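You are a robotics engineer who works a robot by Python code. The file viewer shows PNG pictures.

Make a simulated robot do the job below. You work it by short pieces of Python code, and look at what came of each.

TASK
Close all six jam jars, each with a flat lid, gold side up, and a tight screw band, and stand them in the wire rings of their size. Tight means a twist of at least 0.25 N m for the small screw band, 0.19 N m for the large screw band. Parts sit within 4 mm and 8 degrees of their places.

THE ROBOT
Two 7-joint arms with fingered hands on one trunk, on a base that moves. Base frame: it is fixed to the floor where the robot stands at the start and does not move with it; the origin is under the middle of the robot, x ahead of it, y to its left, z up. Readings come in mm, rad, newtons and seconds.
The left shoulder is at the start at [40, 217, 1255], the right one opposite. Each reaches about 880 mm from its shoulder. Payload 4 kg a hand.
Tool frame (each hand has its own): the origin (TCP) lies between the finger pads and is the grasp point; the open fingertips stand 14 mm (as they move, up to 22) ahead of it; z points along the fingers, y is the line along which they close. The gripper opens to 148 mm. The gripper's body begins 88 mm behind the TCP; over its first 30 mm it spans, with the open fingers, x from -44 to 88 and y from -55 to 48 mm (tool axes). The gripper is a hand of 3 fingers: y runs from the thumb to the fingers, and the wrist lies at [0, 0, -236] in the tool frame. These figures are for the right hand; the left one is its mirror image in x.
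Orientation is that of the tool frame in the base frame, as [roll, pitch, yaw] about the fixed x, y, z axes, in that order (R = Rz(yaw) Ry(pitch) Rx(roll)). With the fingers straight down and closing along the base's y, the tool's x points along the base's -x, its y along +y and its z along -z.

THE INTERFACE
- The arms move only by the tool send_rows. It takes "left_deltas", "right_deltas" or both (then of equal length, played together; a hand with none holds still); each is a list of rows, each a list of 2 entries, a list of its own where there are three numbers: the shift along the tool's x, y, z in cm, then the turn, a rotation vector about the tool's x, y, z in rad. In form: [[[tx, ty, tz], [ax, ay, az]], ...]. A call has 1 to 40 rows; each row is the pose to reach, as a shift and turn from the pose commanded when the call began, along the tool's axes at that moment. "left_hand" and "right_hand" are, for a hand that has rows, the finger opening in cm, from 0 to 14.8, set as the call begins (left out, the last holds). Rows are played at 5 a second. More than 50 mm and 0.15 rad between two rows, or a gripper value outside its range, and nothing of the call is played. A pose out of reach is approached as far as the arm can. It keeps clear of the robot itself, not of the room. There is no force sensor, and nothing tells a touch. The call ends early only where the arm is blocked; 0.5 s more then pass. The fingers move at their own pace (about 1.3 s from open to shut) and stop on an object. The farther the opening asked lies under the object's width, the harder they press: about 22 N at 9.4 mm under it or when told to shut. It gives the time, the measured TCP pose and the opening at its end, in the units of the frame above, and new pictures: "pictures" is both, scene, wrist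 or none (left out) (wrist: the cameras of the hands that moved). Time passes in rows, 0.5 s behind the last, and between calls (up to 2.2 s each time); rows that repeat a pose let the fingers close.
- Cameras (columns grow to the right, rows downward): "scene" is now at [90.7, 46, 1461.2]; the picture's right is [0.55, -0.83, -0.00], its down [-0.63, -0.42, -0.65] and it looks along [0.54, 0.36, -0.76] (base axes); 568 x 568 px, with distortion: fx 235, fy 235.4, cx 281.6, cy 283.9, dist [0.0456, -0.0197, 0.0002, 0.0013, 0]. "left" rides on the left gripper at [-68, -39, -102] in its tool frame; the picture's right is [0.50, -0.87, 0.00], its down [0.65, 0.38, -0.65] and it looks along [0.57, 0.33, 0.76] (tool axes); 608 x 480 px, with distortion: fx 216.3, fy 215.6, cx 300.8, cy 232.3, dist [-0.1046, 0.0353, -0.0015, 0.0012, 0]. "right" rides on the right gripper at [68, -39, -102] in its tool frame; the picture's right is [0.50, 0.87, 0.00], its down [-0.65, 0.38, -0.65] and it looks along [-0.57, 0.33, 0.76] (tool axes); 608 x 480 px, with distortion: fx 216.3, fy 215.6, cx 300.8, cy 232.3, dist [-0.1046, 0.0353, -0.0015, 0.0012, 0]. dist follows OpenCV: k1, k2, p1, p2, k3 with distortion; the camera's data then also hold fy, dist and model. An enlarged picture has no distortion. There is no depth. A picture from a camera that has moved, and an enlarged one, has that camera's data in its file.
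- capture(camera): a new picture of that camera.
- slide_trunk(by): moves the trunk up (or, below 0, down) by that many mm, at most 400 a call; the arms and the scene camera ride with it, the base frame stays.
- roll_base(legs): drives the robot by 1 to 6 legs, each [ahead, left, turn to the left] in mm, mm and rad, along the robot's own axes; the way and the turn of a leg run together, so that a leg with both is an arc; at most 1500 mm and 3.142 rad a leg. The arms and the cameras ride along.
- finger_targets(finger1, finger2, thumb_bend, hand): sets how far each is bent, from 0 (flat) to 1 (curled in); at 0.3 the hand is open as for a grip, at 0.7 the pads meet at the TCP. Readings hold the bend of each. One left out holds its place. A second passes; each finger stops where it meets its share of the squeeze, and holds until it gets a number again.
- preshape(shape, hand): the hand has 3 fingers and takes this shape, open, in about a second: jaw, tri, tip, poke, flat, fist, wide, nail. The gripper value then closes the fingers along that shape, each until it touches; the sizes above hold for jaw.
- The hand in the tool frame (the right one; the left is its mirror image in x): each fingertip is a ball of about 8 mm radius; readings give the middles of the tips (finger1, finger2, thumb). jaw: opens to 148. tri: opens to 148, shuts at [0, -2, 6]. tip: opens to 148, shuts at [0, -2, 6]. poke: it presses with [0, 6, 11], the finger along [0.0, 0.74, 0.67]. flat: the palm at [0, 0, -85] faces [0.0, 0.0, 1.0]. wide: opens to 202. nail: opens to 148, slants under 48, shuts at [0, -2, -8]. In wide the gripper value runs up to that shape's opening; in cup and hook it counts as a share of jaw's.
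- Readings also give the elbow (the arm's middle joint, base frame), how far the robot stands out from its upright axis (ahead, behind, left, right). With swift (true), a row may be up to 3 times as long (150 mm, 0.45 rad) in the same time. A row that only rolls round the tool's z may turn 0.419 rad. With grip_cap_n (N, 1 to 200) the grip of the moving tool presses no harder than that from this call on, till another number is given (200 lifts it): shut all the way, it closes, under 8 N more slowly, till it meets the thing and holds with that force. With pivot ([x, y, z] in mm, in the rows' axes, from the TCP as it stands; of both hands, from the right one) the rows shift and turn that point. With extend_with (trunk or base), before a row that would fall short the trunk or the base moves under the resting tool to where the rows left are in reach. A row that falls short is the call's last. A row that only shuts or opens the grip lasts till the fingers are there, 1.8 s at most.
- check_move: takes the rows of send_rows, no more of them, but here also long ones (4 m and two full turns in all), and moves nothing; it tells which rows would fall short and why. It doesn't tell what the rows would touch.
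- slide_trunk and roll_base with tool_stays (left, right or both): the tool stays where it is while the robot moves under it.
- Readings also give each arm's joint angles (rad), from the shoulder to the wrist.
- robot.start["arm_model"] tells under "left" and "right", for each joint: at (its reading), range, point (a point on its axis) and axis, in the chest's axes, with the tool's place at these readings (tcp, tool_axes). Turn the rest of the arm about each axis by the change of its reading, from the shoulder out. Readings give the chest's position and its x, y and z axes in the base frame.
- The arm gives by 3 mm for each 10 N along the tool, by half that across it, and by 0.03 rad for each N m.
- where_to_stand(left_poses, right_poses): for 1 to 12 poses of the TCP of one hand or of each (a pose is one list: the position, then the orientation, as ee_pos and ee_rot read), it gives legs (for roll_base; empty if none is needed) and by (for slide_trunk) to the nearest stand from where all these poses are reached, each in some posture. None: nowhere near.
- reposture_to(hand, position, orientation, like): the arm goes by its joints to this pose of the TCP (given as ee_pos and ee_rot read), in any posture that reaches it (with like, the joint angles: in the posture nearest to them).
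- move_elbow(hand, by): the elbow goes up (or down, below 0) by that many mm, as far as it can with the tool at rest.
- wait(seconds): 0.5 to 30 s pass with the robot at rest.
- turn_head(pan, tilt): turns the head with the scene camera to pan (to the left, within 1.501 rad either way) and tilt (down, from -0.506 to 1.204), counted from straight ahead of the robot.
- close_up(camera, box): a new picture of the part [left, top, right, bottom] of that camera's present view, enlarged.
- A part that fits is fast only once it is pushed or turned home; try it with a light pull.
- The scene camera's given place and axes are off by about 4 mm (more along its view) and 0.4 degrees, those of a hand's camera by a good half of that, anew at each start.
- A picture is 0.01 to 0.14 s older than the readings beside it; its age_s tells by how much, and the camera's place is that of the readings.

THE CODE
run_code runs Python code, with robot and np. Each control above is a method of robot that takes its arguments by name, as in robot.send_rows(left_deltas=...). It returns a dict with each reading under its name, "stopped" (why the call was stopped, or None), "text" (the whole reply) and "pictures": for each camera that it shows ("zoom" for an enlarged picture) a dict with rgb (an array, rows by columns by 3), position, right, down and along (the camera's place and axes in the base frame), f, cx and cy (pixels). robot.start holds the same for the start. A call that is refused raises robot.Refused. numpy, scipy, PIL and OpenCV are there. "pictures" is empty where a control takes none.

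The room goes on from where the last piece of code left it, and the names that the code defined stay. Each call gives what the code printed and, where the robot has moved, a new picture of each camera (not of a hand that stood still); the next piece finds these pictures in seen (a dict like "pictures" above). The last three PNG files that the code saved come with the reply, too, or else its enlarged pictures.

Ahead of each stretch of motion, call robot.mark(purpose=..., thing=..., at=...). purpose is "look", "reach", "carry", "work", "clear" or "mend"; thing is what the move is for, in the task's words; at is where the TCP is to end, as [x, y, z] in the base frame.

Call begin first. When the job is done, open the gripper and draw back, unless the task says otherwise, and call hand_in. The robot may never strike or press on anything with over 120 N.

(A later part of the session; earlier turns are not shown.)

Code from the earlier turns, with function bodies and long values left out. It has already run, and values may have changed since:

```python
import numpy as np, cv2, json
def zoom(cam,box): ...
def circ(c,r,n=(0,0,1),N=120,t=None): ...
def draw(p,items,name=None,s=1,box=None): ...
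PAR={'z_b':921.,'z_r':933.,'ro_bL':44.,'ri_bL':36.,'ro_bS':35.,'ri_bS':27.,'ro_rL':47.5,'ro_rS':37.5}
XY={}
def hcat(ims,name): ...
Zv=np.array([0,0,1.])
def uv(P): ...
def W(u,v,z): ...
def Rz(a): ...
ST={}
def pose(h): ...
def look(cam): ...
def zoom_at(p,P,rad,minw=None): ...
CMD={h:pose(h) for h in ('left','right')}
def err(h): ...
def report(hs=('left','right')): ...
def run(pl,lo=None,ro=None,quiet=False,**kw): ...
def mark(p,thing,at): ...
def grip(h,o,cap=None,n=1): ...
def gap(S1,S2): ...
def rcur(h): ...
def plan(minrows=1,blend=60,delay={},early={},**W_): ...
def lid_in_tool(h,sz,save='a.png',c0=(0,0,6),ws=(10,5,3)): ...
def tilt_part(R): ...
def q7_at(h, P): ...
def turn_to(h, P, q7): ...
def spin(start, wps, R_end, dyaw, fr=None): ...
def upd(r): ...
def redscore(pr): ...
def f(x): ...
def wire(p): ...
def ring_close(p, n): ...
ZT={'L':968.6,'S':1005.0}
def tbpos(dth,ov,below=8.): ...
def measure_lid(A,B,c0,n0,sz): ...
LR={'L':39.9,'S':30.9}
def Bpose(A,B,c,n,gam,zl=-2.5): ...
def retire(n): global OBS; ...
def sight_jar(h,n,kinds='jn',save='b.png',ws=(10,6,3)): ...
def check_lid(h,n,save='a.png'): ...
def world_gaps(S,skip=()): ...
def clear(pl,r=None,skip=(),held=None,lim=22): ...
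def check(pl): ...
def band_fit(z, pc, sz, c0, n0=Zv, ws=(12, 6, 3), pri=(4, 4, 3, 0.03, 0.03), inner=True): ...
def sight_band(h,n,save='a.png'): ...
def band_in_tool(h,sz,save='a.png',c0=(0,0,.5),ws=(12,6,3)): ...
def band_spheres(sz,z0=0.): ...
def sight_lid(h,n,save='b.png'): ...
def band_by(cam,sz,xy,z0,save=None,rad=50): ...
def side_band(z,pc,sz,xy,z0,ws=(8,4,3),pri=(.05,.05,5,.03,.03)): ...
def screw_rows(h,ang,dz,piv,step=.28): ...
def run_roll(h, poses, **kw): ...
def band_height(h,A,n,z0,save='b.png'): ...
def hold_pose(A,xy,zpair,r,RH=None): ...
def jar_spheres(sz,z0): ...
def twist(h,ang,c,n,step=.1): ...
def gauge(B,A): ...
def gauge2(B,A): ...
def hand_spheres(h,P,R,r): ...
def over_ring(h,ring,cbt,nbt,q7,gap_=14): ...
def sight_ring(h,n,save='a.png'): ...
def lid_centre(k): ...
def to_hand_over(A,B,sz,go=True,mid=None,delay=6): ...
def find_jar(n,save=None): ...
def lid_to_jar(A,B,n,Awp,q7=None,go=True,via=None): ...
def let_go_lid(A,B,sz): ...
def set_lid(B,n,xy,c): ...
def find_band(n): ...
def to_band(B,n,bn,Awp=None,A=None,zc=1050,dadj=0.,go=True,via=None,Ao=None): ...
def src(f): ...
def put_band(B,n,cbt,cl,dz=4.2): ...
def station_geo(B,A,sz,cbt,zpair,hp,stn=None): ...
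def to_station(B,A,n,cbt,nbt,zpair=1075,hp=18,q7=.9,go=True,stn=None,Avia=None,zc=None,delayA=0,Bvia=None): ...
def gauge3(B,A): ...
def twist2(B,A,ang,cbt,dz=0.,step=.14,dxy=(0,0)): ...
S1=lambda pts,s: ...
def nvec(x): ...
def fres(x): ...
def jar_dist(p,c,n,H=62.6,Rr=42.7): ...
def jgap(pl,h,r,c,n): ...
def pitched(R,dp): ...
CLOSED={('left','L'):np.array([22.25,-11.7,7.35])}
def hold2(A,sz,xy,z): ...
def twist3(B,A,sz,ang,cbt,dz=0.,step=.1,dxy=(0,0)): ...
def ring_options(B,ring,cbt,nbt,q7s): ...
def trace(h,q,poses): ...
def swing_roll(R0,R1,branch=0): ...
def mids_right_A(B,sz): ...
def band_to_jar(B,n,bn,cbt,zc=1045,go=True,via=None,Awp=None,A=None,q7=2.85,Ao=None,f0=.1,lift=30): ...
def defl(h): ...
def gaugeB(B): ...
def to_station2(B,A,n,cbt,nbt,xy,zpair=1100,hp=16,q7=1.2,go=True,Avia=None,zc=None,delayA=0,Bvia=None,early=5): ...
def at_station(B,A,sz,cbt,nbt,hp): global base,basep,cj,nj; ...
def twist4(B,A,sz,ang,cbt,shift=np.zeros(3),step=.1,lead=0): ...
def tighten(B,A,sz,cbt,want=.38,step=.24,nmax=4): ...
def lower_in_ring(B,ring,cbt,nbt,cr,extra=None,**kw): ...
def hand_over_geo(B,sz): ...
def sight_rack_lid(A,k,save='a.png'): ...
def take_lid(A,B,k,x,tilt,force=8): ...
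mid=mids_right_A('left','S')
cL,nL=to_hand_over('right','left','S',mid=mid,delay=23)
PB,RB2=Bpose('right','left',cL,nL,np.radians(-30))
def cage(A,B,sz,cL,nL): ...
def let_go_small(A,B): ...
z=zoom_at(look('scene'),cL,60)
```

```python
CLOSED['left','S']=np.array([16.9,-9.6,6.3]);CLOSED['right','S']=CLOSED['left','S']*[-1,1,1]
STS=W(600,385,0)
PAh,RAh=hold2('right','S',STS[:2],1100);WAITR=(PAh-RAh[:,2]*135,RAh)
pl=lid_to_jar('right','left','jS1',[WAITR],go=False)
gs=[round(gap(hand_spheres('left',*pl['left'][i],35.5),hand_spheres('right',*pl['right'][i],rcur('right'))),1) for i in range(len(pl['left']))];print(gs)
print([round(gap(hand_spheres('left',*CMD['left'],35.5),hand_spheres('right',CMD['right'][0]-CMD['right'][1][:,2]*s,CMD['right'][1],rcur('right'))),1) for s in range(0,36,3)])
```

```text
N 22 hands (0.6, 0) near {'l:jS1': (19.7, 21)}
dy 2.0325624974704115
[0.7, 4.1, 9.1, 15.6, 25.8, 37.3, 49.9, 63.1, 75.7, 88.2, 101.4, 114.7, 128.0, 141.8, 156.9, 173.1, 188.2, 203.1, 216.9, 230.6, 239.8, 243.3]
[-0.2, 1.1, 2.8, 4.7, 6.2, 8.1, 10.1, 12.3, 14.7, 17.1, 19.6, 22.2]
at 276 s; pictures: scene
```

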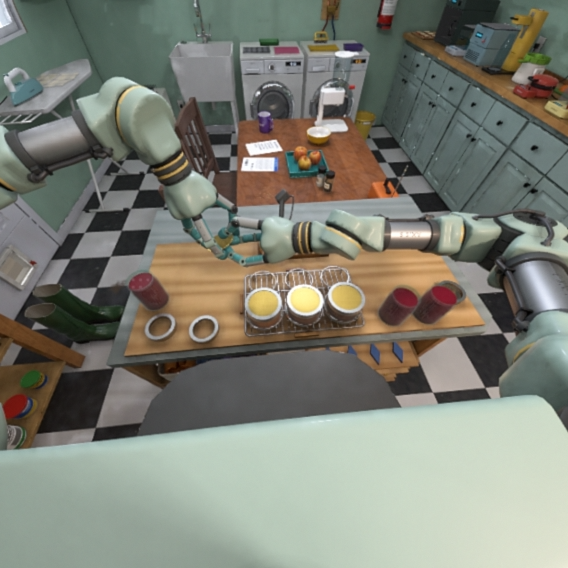

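```python
def run_lid(pl,B,n):
    sz=n[1];mark('carry',('large' if sz=='L' else 'small')+' flat lid',pl[B][-1][0]);run(pl,grip_cap_n=200)
    c,nn=lid_in_tool(B,sz,c0=(0,0,-2.5),ws=(16,8,4,3));xy=sight_jar(B,n);P,R=CMD[B]
    print('jar - lid',uv(xy-(P+R@c)[:2]).round(1));return xy,c
assert check(pl)
xy,c=run_lid(pl,'left','jS1')
```

```text
left t 280.8 uvz [ 579.8  562.6 1038.1] err [ 0.7 -0.7 -0.9] [-0.005  0.001  0.002] open 54.6 q [ 1.57  0.98 -1.5   1.94 -2.21  2.    1.43] elb [ 389.  775. 1256.]
right t 280.8 uvz [ 554.9  250.7 1112.5] err [-0.4  0.6  0.6] [ 0.005 -0.002 -0.005] open 15.0 q [ 1.07  0.95 -1.28  2.31 -2.15  0.36  1.15] elb [ 373. -226. 1148.]
lid in tool [ 0.  1. -3.] [ 0.001  0.016 -1.   ] 30.91 99 0.49
jar [578.6 564.7] shift [-0.5  1.4] from hand [-0.5  1.4] 101 of 120
jar - lid [-0.1  2.3]
at 281 s; pictures: scene, right, left, a.png, b.png
```

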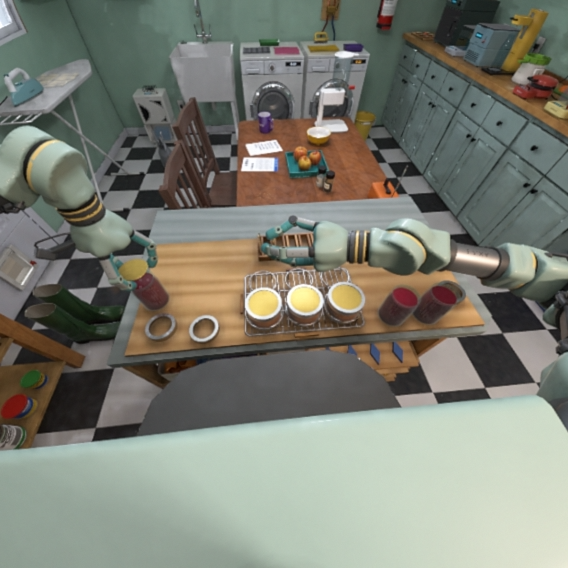

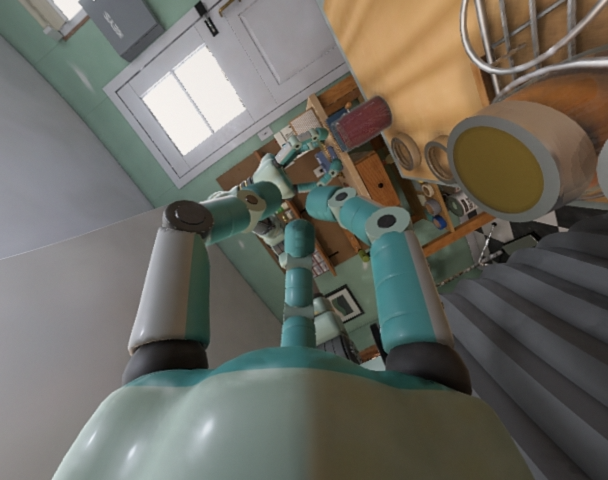

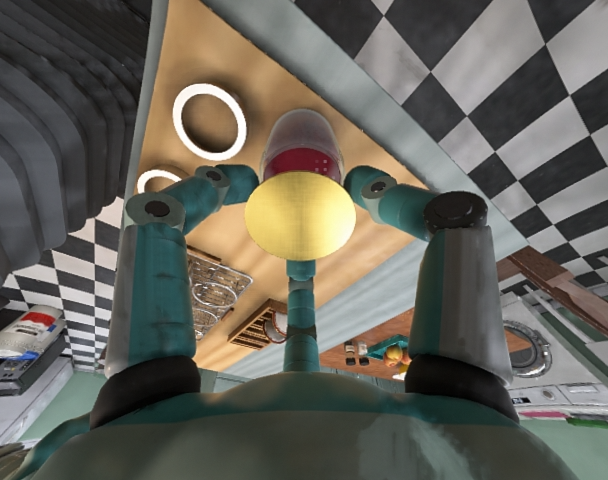

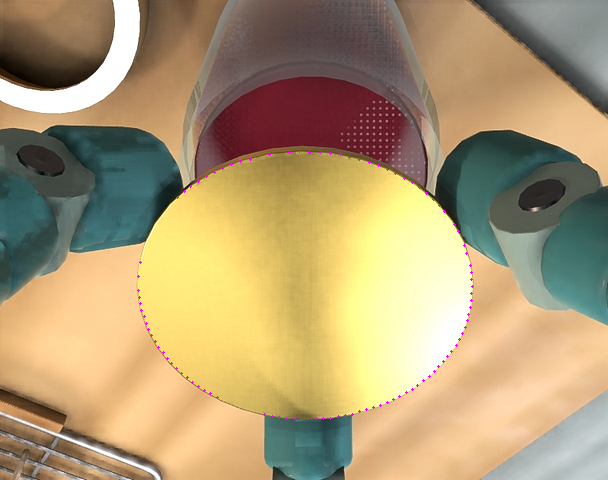

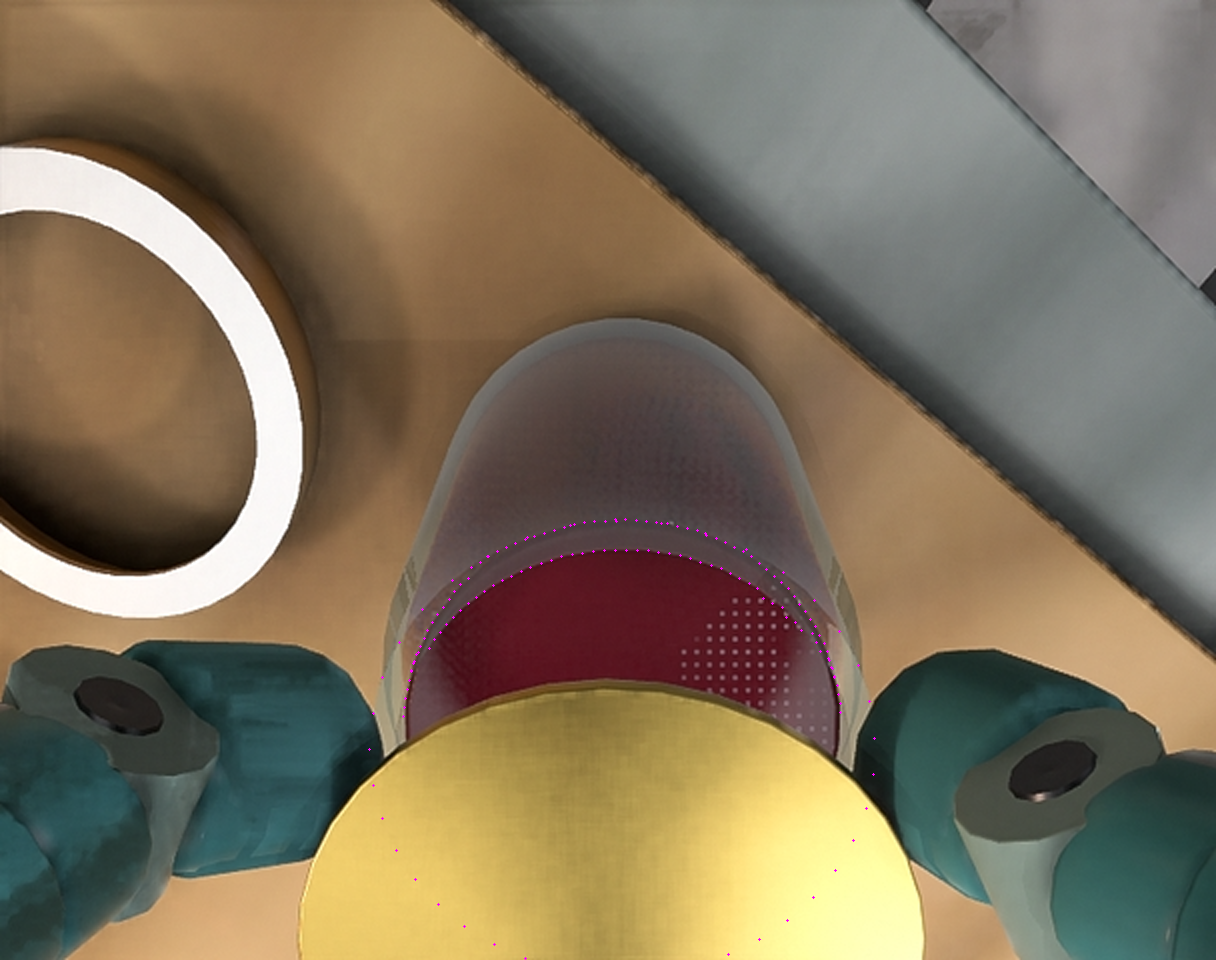

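```python
def set_lid(B,n,xy,c):
    sz=n[1];thing=('large' if sz=='L' else 'small')+' flat lid';P,R=CMD[B];xyT=xy-.4*(R@c)[:2];zt=ZT[sz]-np.clip(err(B)[0][2],-1,1)*.8;D=2*LR[sz]
    mark('carry',thing,np.r_[xyT,zt+8.5])
    run(plan(**{B:[(np.r_[xyT,zt+24],R,9),(np.r_[xyT,zt+13],R,7)]},blend=4),quiet=True,grip_cap_n=5)
    run(plan(**{B:[(np.r_[xyT,zt+8.5],R,3)]}),quiet=True,**{B[0]+'o':D-2.3})
    mark('clear',thing,CMD[B][0]);grip(B,D+9)
    XY[n]=np.array(xy);return check_lid(B,n)
cl,nl=set_lid('left','jS1',xy,c);report(['left'])
find_band('bS2')
for dadj in (0,-.3,-.6):
    pl=to_band('left','jS1','bS2',zc=1050,dadj=dadj,go=False)
```

```text
left t 283.6 open 70.1 [[-36.5, 21.0, 6.0], [37.1, 21.6, 6.1], [0.3, -42.6, 5.8]] [0.51, 0.51, 0.51]
hand [578.7 564.4] 1.2 [ 0.017 -0.025  1.   ] 104 | scene [579.5 562.7] 0.9 [0.017 0.002 1.   ] 103 | jar [578.6 564.7]
left t 283.6 uvz [ 578.   564.8 1013.5] err [-0.7 -0.2 -0.7] [-0.005  0.001  0.001] open 70.1 q [ 1.52  0.98 -1.5   1.95 -2.23  1.95  1.45] elb [ 389.  772. 1243.]
bS2 by scene shift [ 0.1 -0. ] 238
N 17 hands (199.5, 12) near {'l:jS1': (-16.1, 16), 'l:bS2': (21.3, 16)}
N 3 hands (218.1, 2) near {'l:bS1': (9.9, 2), 'l:jS1': (-17.6, 2)}
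dy 1.41589956912097
N 15 hands (208.7, 10) near {'l:jS1': (-12.8, 14), 'l:bS2': (21.3, 14)}
N 3 hands (218.1, 2) near {'l:bS1': (11.9, 2), 'l:jS1': (-13.6, 2)}
dy 1.1158995691209699
N 13 hands (217.9, 9) near {'l:jS1': (2.2, 12), 'l:bS2': (21.3, 12)}
N 3 hands (218.1, 2) near {'l:jS1': (2.2, 0)}
dy 0.81589956912097
at 284 s; pictures: scene, left, a.png
```

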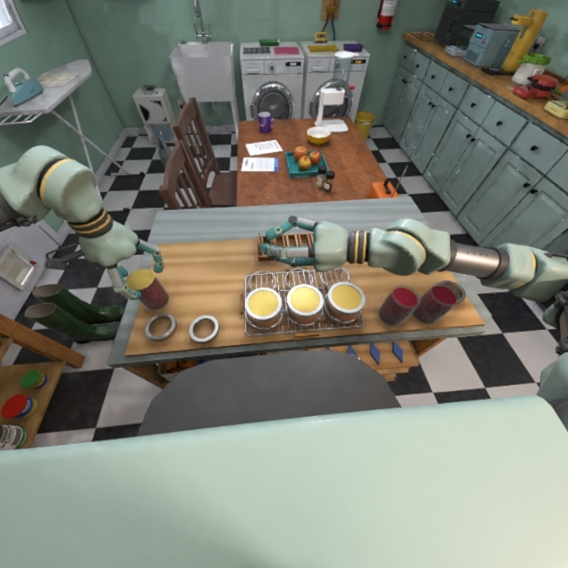

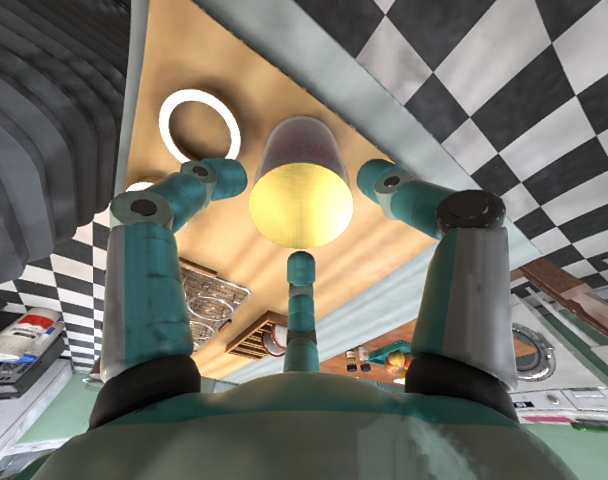

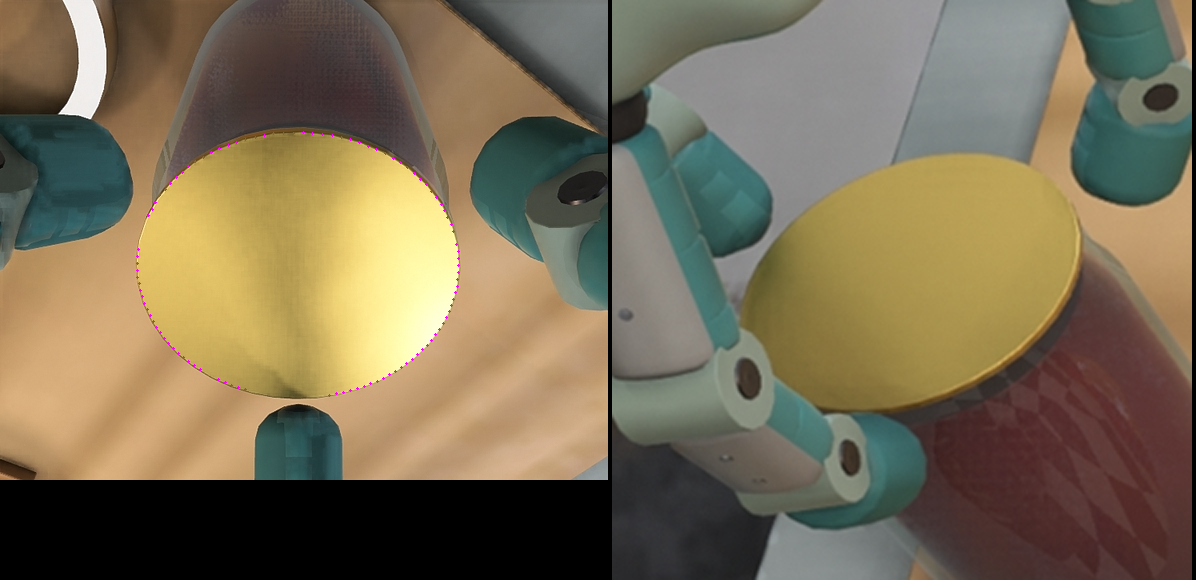

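```python
P,R=CMD['left'];b=np.r_[XY['bS2'],PAR['z_b']]
for dy in np.arange(-.2,1.0,.1):
    R_=Rz(dy)@R;print(round(dy,1),[round(min(world_gaps(hand_spheres('left',b+Zv*k,R_,48.5),('bS2','board')).values()),1) for k in (0,15,30,45,60,75,90)])
```

```text
-0.2 [5.0, 5.0, 5.0, 6.2, 7.7, 10.0, 13.8]
-0.1 [10.8, 11.2, 11.2, 12.2, 13.4, 15.3, 18.3]
0.0 [10.3, 17.5, 17.5, 18.4, 19.3, 20.7, 23.0]
0.1 [10.5, 22.2, 23.9, 24.5, 25.3, 26.3, 27.9]
0.2 [11.2, 22.7, 29.8, 30.7, 31.3, 31.9, 32.7]
0.3 [10.7, 22.4, 33.7, 35.0, 35.5, 35.7, 36.2]
0.4 [10.3, 22.1, 28.2, 28.9, 29.6, 30.3, 31.3]
0.5 [10.5, 21.8, 22.1, 22.8, 23.6, 24.7, 26.5]
0.6 [11.3, 15.7, 15.7, 16.6, 17.6, 19.2, 21.6]
0.7 [9.4, 9.4, 9.4, 10.5, 11.7, 13.7, 17.0]
0.8 [3.2, 3.2, 3.2, 4.6, 6.0, 8.6, 12.6]
0.9 [-2.7, -2.7, -2.7, -0.9, 0.7, 3.8, 8.7]
at 284 s; pictures: none, as the robot has not moved
```

```python
cb,ne=to_band('left','jS1','bS2',zc=1050,dadj=-1.116)
z=zoom_at(look('scene'),np.r_[XY['jS1'],990],110);draw(z,[],'b.png')
```

```text
N 9 hands (216.7, 4) near {'l:jS1': (9.6, 0), 'l:bS2': (21.3, 8)}
N 3 hands (218.1, 2) near {'l:jS1': (10.7, 2)}
dy 0.2998995691209698
left t 285.9 uvz [494.8 531.8 957.9] err [-0.6 -0.9  1. ] [-0.002  0.003 -0.002] open 81.6 q [ 1.31  1.03 -1.47  2.26 -2.36  1.9   2.05] elb [ 370.  787. 1204.]
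band [494.5 534.1] 924.6 shift [-0.9  1.4] 223
at 286 s; pictures: scene, left, a.png, b.png
```

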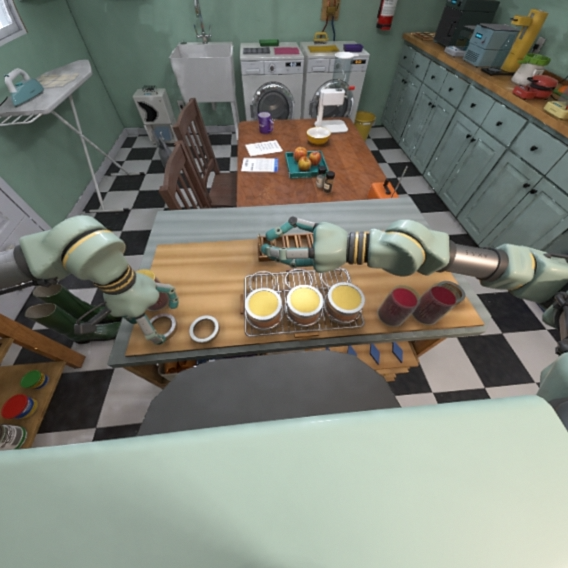

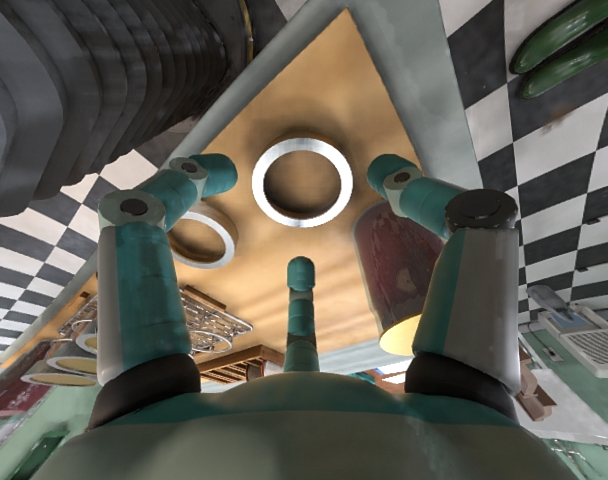

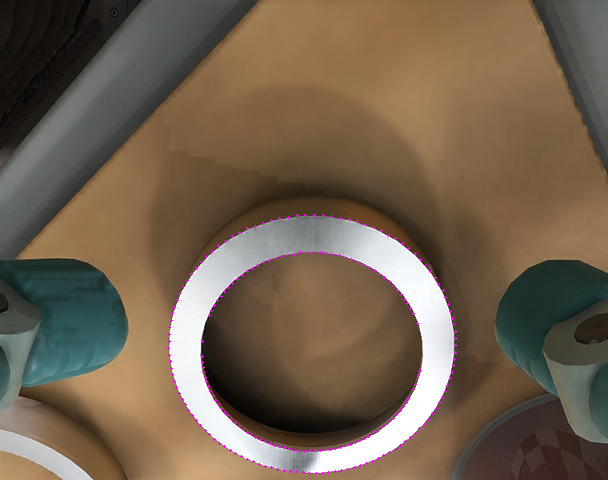

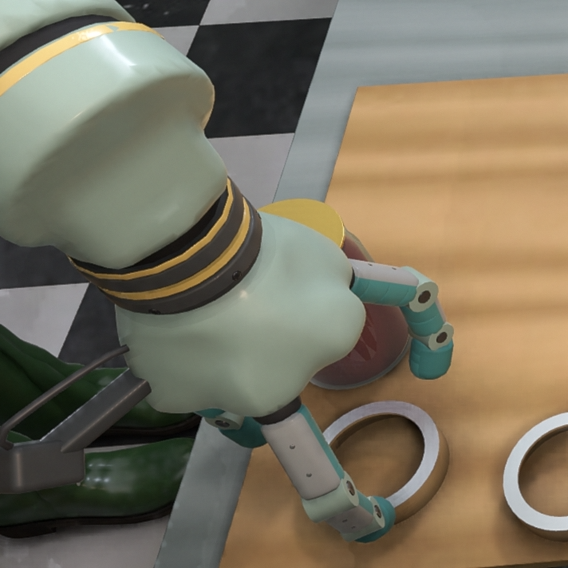

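```python
R=CMD['left'][1];Pg=np.r_[cb[:2],PAR['z_b']-1.]-R@np.array([-.3,-.8,0])
mark('reach','small screw band',Pg);run(plan(left=[(Pg,R,14)]))
grip('left',0,12)
cbt,nbt=band_in_tool('left','S',save='b.png')
pl=band_to_jar('left','jS1','bS2',cbt,zc=1052,f0=.1,lift=75,go=False)
```

```text
left t 287.0 uvz [495.9 532.2 925.3] err [ 1.2 -1.1  1.4] [-0.002  0.003 -0.002] open 81.6 q [ 1.23  1.02 -1.49  2.24 -2.42  1.83  2.06] elb [ 365.  782. 1188.]
left t 288.5 open 61.2 [[-33.8, 19.6, 6.5], [33.9, 19.7, 5.6], [0.0, -37.7, 6.1]] [0.53, 0.53, 0.54]
band in tool [-0.4  0.7 -0.6] [-0.006  0.007 -1.   ] 197
N 15 hands (217.4, 3) near {'l:jS1': (14.8, 0)}
dy 1.1536616066222394
at 288 s; pictures: scene, left, b.png
```

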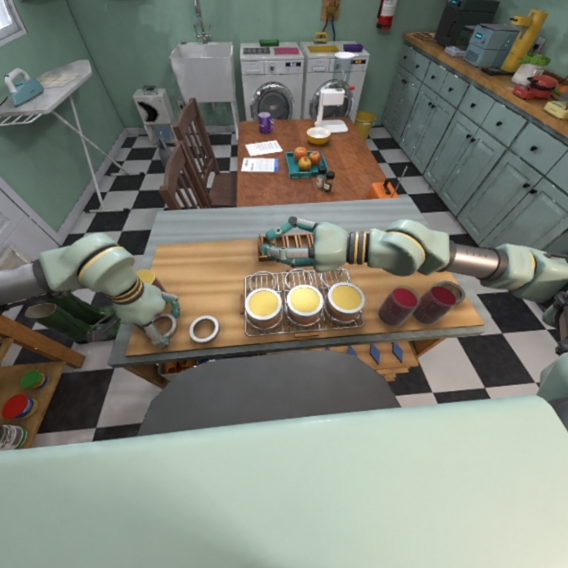

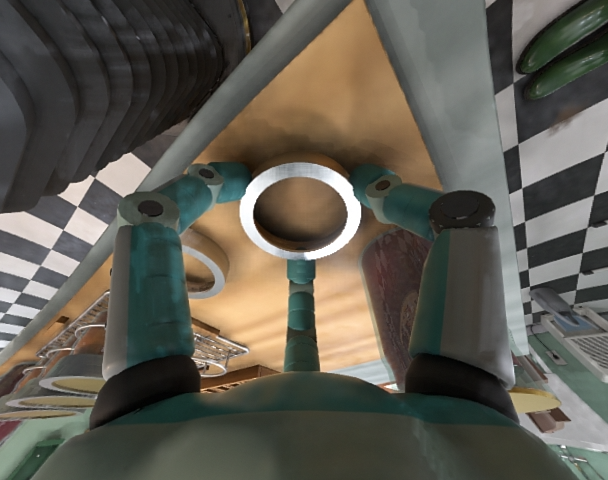

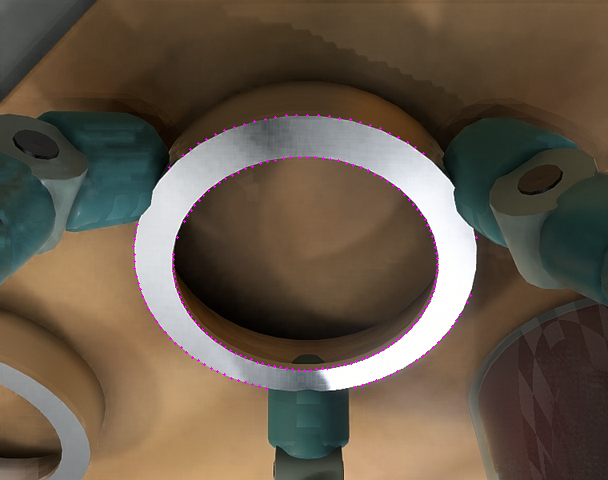

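```python
cbt,nbt,cl=band_to_jar('left','jS1','bS2',cbt,zc=1052,f0=.1,lift=75)
```

```text
N 15 hands (217.4, 3) near {'l:jS1': (14.8, 0)}
dy 1.1536616066222394
left t 292.0 uvz [ 576.9  564.2 1037.3] err [-1.3 -1.2 -0.7] [ 0.004  0.002 -0.002] open 61.1 q [ 1.4   0.96 -1.26  1.95 -2.39  2.2   2.76] elb [ 393.  765. 1222.]
band in tool [-0.4  0.5 -0.8] [-0.003  0.008 -1.   ] 175
lid [578.2 564.3] 1.0 shift [-0.3 -0.4] 83
lid - band [-0.2 -0.5]
at 292 s; pictures: scene, left, a.png, b.png
```

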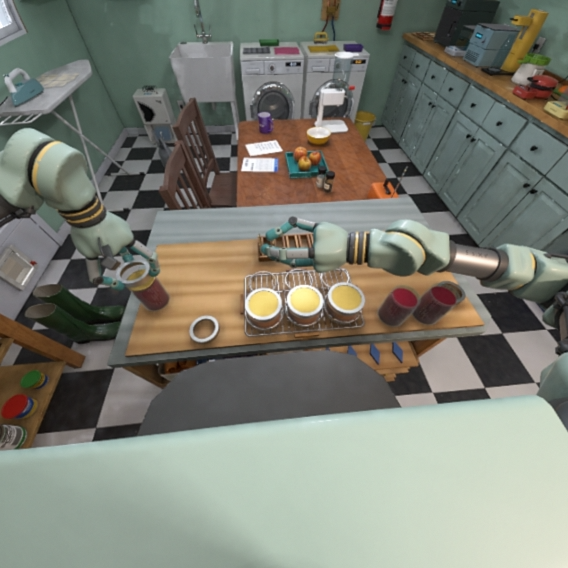

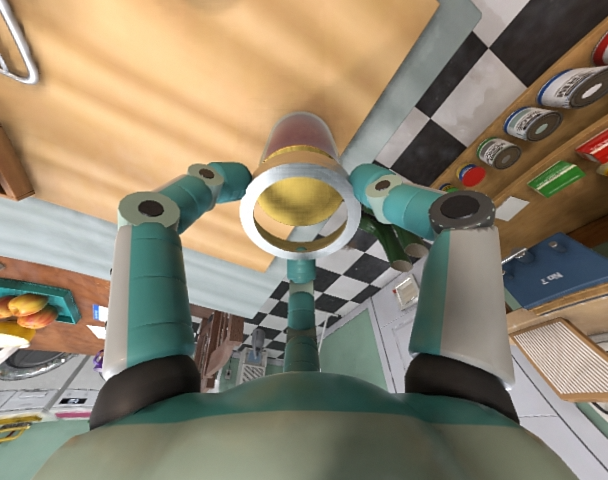

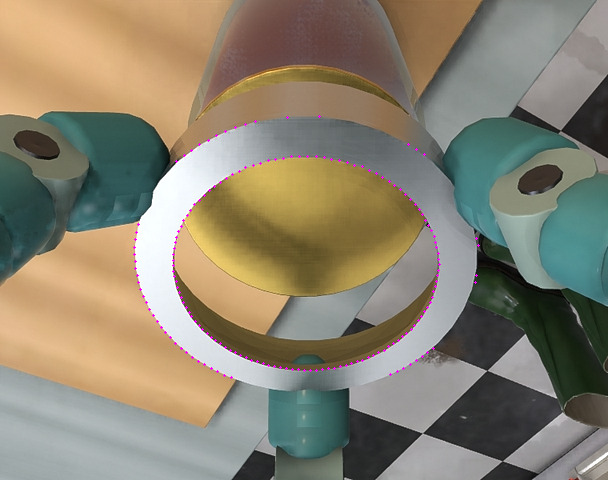

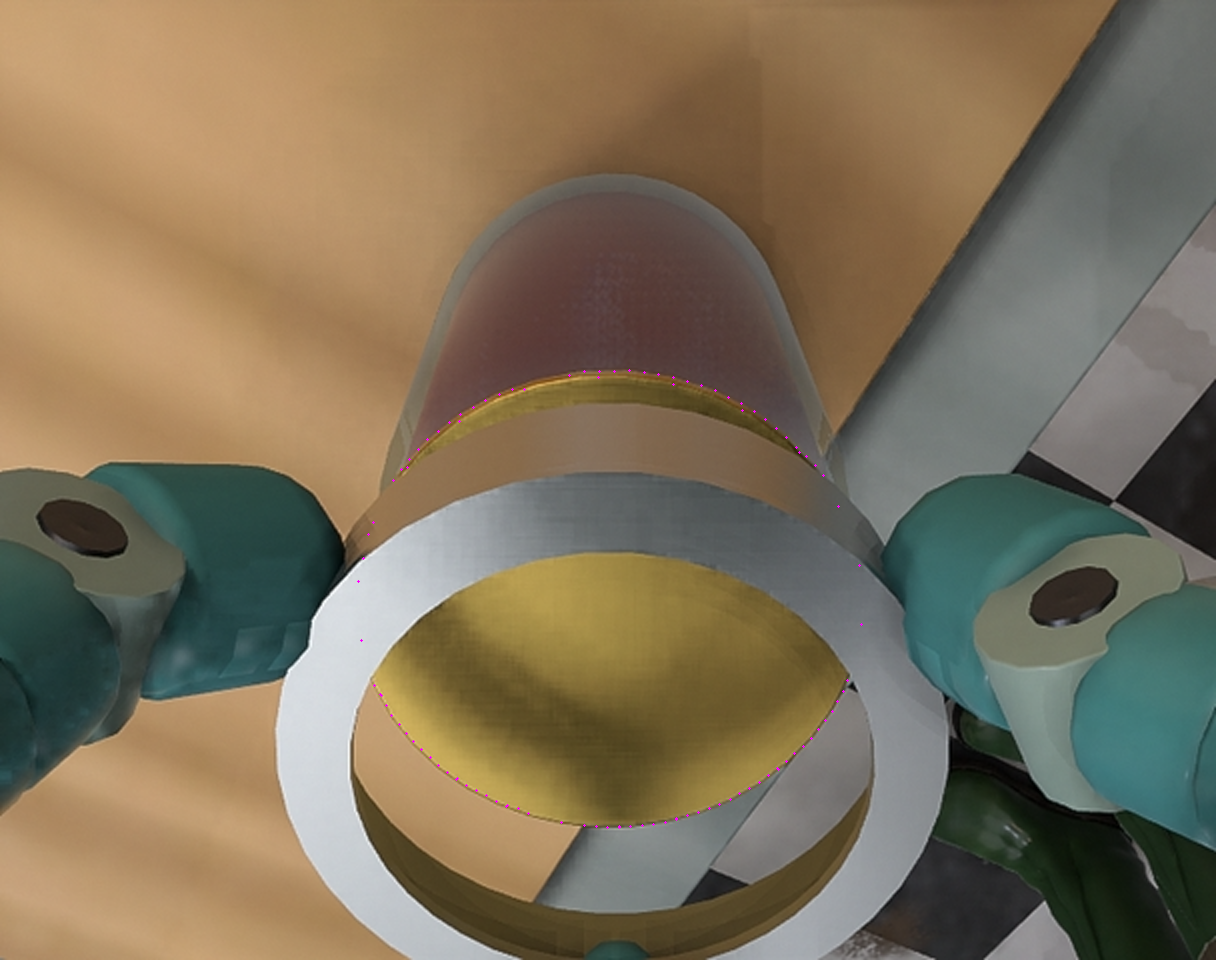

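```python
cbt,nbt=put_band('left','jS1',cbt,cl,dz=4.2)
base={h:err(h)[1].copy() for h in CMD};basep={h:err(h)[0].copy() for h in CMD}
print('band top above rim',(pose('left')[0][2]-cbt[2]-ZT['S']).round(1),defl('left'))
zb=zoom_at(look('scene'),np.r_[XY['jS1'],965],70);draw(zb,[],'b.png')
```

```text
left t 293.5 uvz [ 576.9  564.1 1013.3] err [-1.1 -0.8  4.1] [ 0.004  0.001 -0.004] open 61.2 q [ 1.35  0.96 -1.28  1.95 -2.38  2.12  2.8 ] elb [ 390.  770. 1214.]
band in tool [-0.1  0.4 -1.2] [ 0.    -0.001 -1.   ] 181
band top above rim 9.5 [0.8 0.6]
at 293 s; pictures: scene, left, a.png, b.png
```

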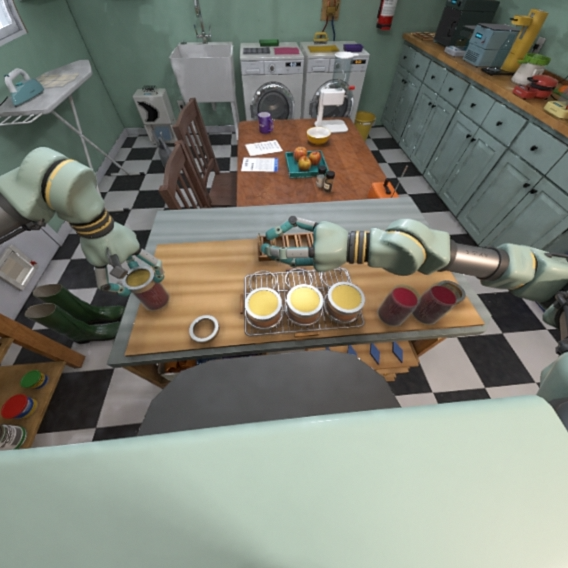

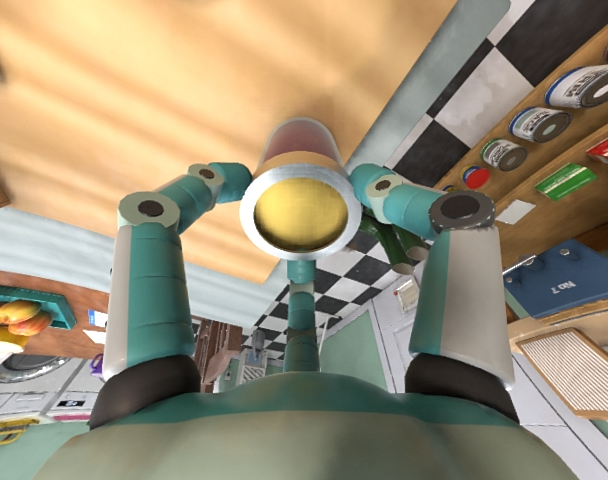

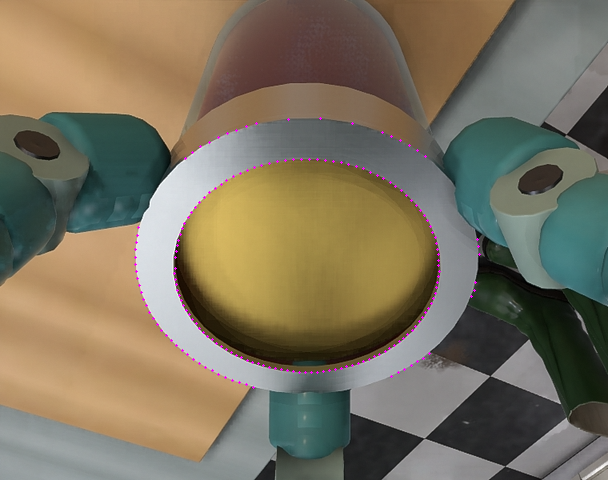

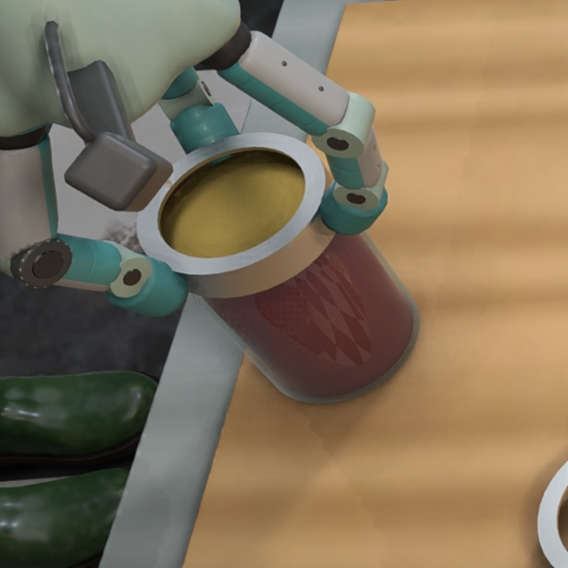

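```python
ps=screw_rows('left',5.7,-4.3,cbt*[1,1,0])
mark('work','small screw band',ps['left'][-1][0]);run_roll('left',ps['left']);gaugeB('left')
cbt,nbt=band_in_tool('left','S',c0=cbt);print('band top above rim',(pose('left')[0][2]-cbt[2]-ZT['S']).round(1))
za=zoom_at(look('scene'),np.r_[XY['jS1'],965],70);hcat([zb['rgb'],za['rgb']],'b.png')
```

```text
left t 298.3 uvz [ 578.8  564.  1006.4] err [ 0.9 -0.7  1.5] [-0.003  0.001  0.006] open 61.7 q [ 1.85  0.95 -2.    1.95 -1.96  1.57 -2.62] elb [ 394.  764. 1312.]
t 298.3 twist by wrist 0.33 N m finger lag mm [-0.3  0.2] give [ 0.9 -0.7  1.5] q7 -2.623 open 61.7
band in tool [-0.5  0.4 -1.6] [-0.007  0.003 -1.   ] 169
band top above rim 3.0
at 298 s; pictures: scene, left, a.png, b.png
```

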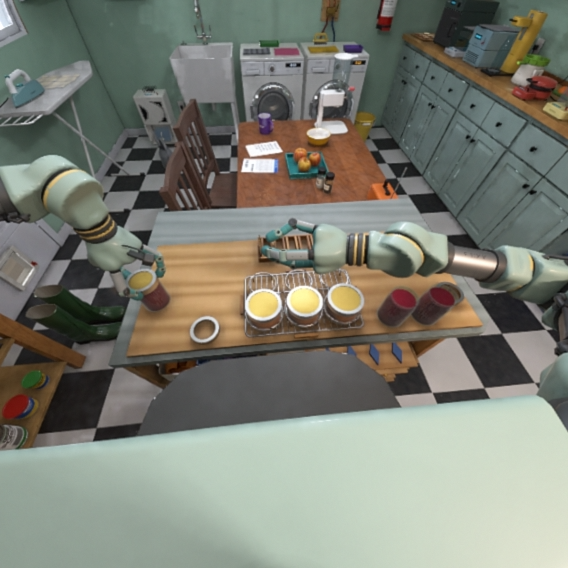

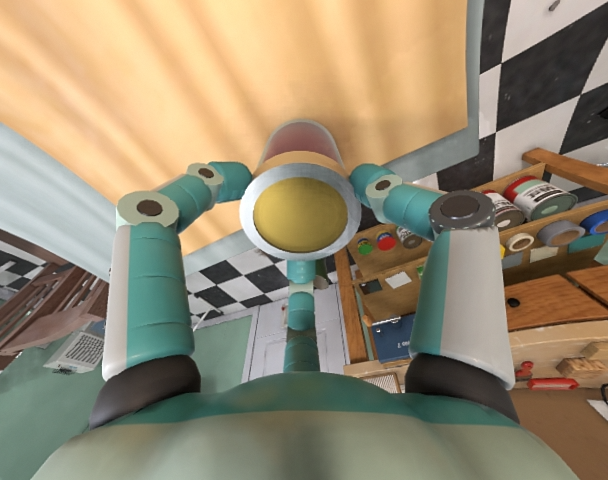

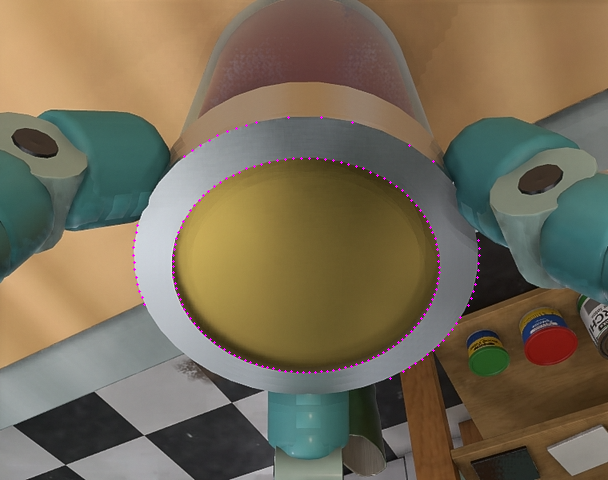

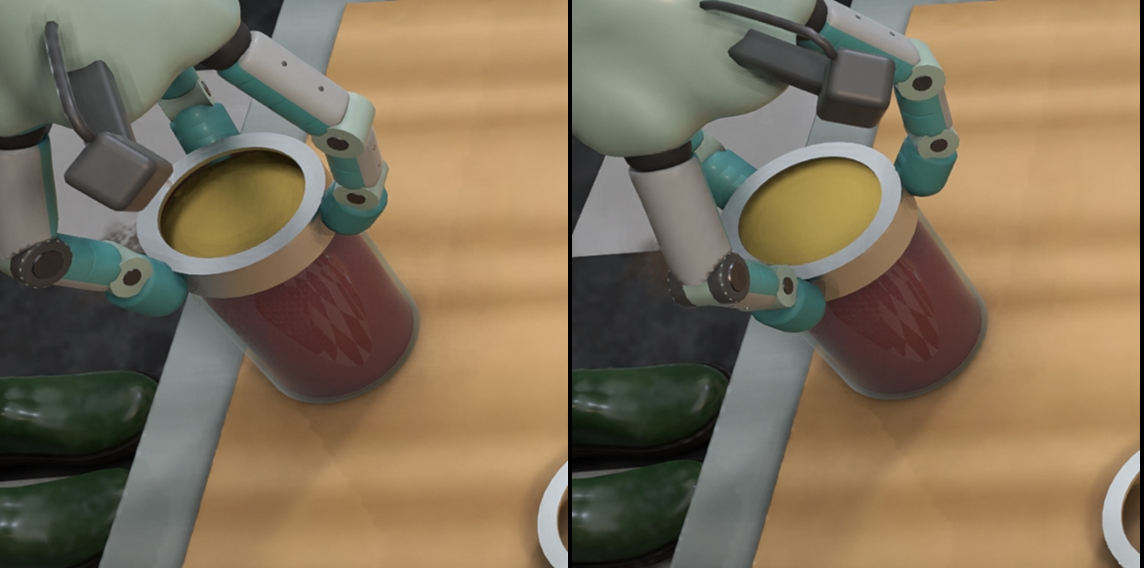

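```python
pl=to_station2('left','right','jS1',cbt,nbt,STS[:2],hp=42,go=False,delayA=12,q7=1.3)
for i in range(0,len(pl['left']),2):print(i,uv(pl['left'][i][0]).round(),pl['left'][i][0][2].round(),uv(pl['right'][i][0]).round(),pl['right'][i][0][2].round())
S=jar_spheres('S',cbt[2]);P_,R_=pl['left'][-1];S=np.c_[P_+S[:,:3]@R_.T,S[:,3]]
Sa=hand_spheres('right',*pl['right'][-1],[60,43,43]);print('third finger to jar',gap(S,Sa[:15]))
```

```text
N 21 hands (10.4, 20) near {}
dy 1.206054377389622
[32.3, 30.9, 26.6, 22.4, 20.1, 19.4, 20.5, 22.5, 25.8, 29.4]
0 [578. 565.] 1009.0 [555. 250.] 1112.0
2 [578. 563.] 1032.0 [555. 250.] 1112.0
4 [580. 550.] 1072.0 [555. 250.] 1112.0
6 [582. 529.] 1114.0 [555. 250.] 1112.0
8 [586. 497.] 1135.0 [555. 250.] 1112.0
10 [590. 458.] 1143.0 [555. 250.] 1112.0
12 [595. 417.] 1150.0 [557. 255.] 1111.0
14 [598. 390.] 1155.0 [568. 288.] 1103.0
16 [599. 386.] 1156.0 [579. 322.] 1095.0
18 [599. 386.] 1156.0 [590. 355.] 1087.0
20 [599. 386.] 1156.0 [597. 375.] 1082.0
third finger to jar 26.07180662793403
at 298 s; pictures: scene
```

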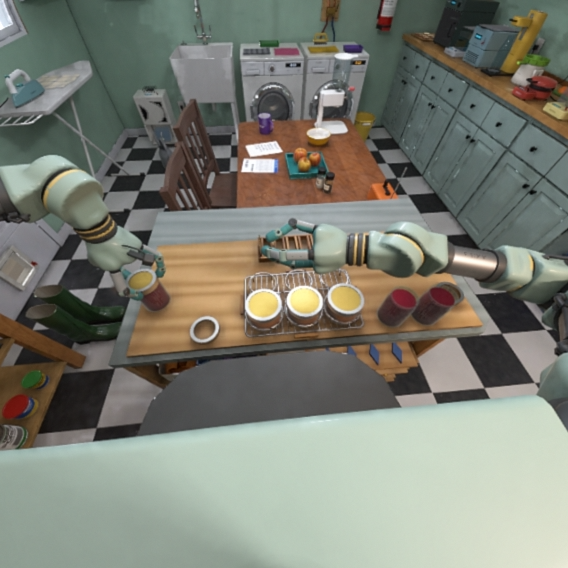

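```python
cbt,nbt=to_station2('left','right','jS1',cbt,nbt,STS[:2],hp=49,delayA=12,q7=1.3)
```

```text
N 21 hands (12.3, 20) near {}
dy 1.1936826893488581
left t 303.0 uvz [ 597.5  384.6 1147.6] err [-1.3 -1.6 -1. ] [-0.002 -0.001  0.003] open 61.7 q [ 1.96  0.51 -1.72  1.78 -1.83  1.87 -1.28] elb [ 472.  639. 1385.]
right t 303.0 uvz [ 596.6  375.1 1082.4] err [-0.3  0.  -0. ] [ 0.004 -0.    -0.001] open 102.0 q [ 0.97  0.53 -1.23  2.06 -2.47  0.55  1.2 ] elb [ 443. -107. 1082.]
[[51.5, 31.2, 5.3], [-52.0, 29.5, 6.1], [-0.3, -60.7, 6.0]] [0.42, 0.42, 0.43]
band in tool [-0.3  0.3 -0.6] [-0.001 -0.013 -1.   ] 179
pair: above bottom 50.8, beyond axis 0.1, towards thumb 1.4
at 303 s; pictures: scene, right, left, a.png, b.png
```

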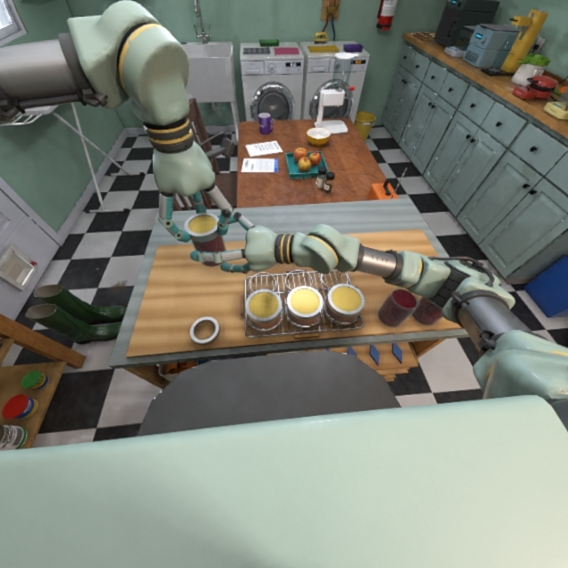

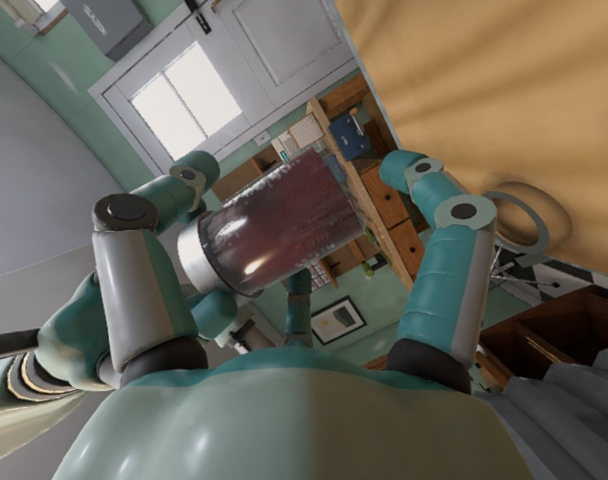

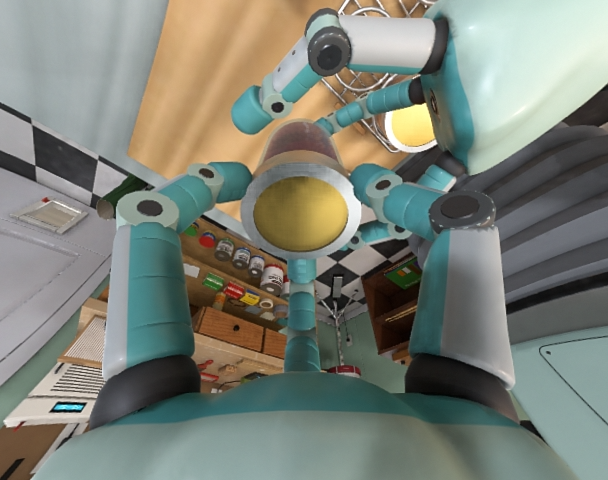

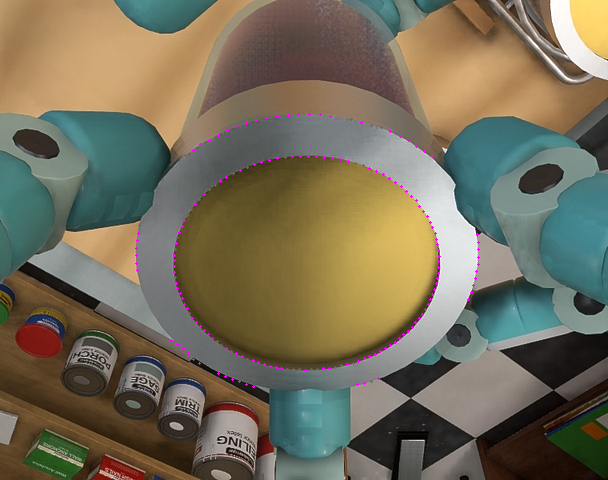

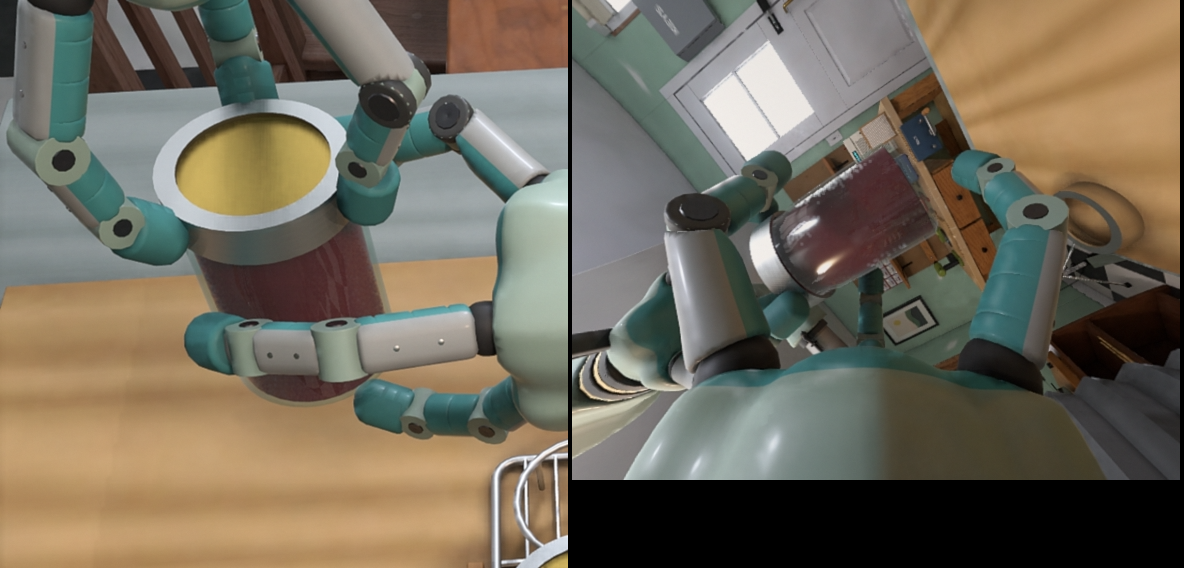

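```python
ps=look('scene');z=zoom_at(ps,W(470,-90,1000),130);pL=look('left')
E=np.array(ST['right_elbow']);print(uv(E),E[2])
draw(z,[circ(np.r_[XY[n],1005],30.9,N=30) for n in ('jS2','jS3')]+[circ(np.r_[XY[n],910],31.7,N=30) for n in ('jS2','jS3')]+[E[None]],'a.png',s=2)
print(ST.keys())
```

```text
[ 442.61946296 -106.90655271] 1082.3
dict_keys(['stopped', 'time', 'left_ee_pos', 'left_ee_rot', 'left_opening', 'left_shape', 'left_bend', 'left_fingertips', 'left_joint angles', 'left_elbow', 'right_ee_pos', 'right_ee_rot', 'right_opening', 'right_shape', 'right_bend', 'right_fingertips', 'right_joint angles', 'right_elbow', 'trunk travel left (down, up)', 'robot x, y, heading', 'stands out', 'chest position', 'chest axes', 'head pan, tilt', 'arm_model', "right joints allow a turn about the tool's z of", "left joints allow a turn about the tool's z of"])
at 303 s; pictures: a.png
```

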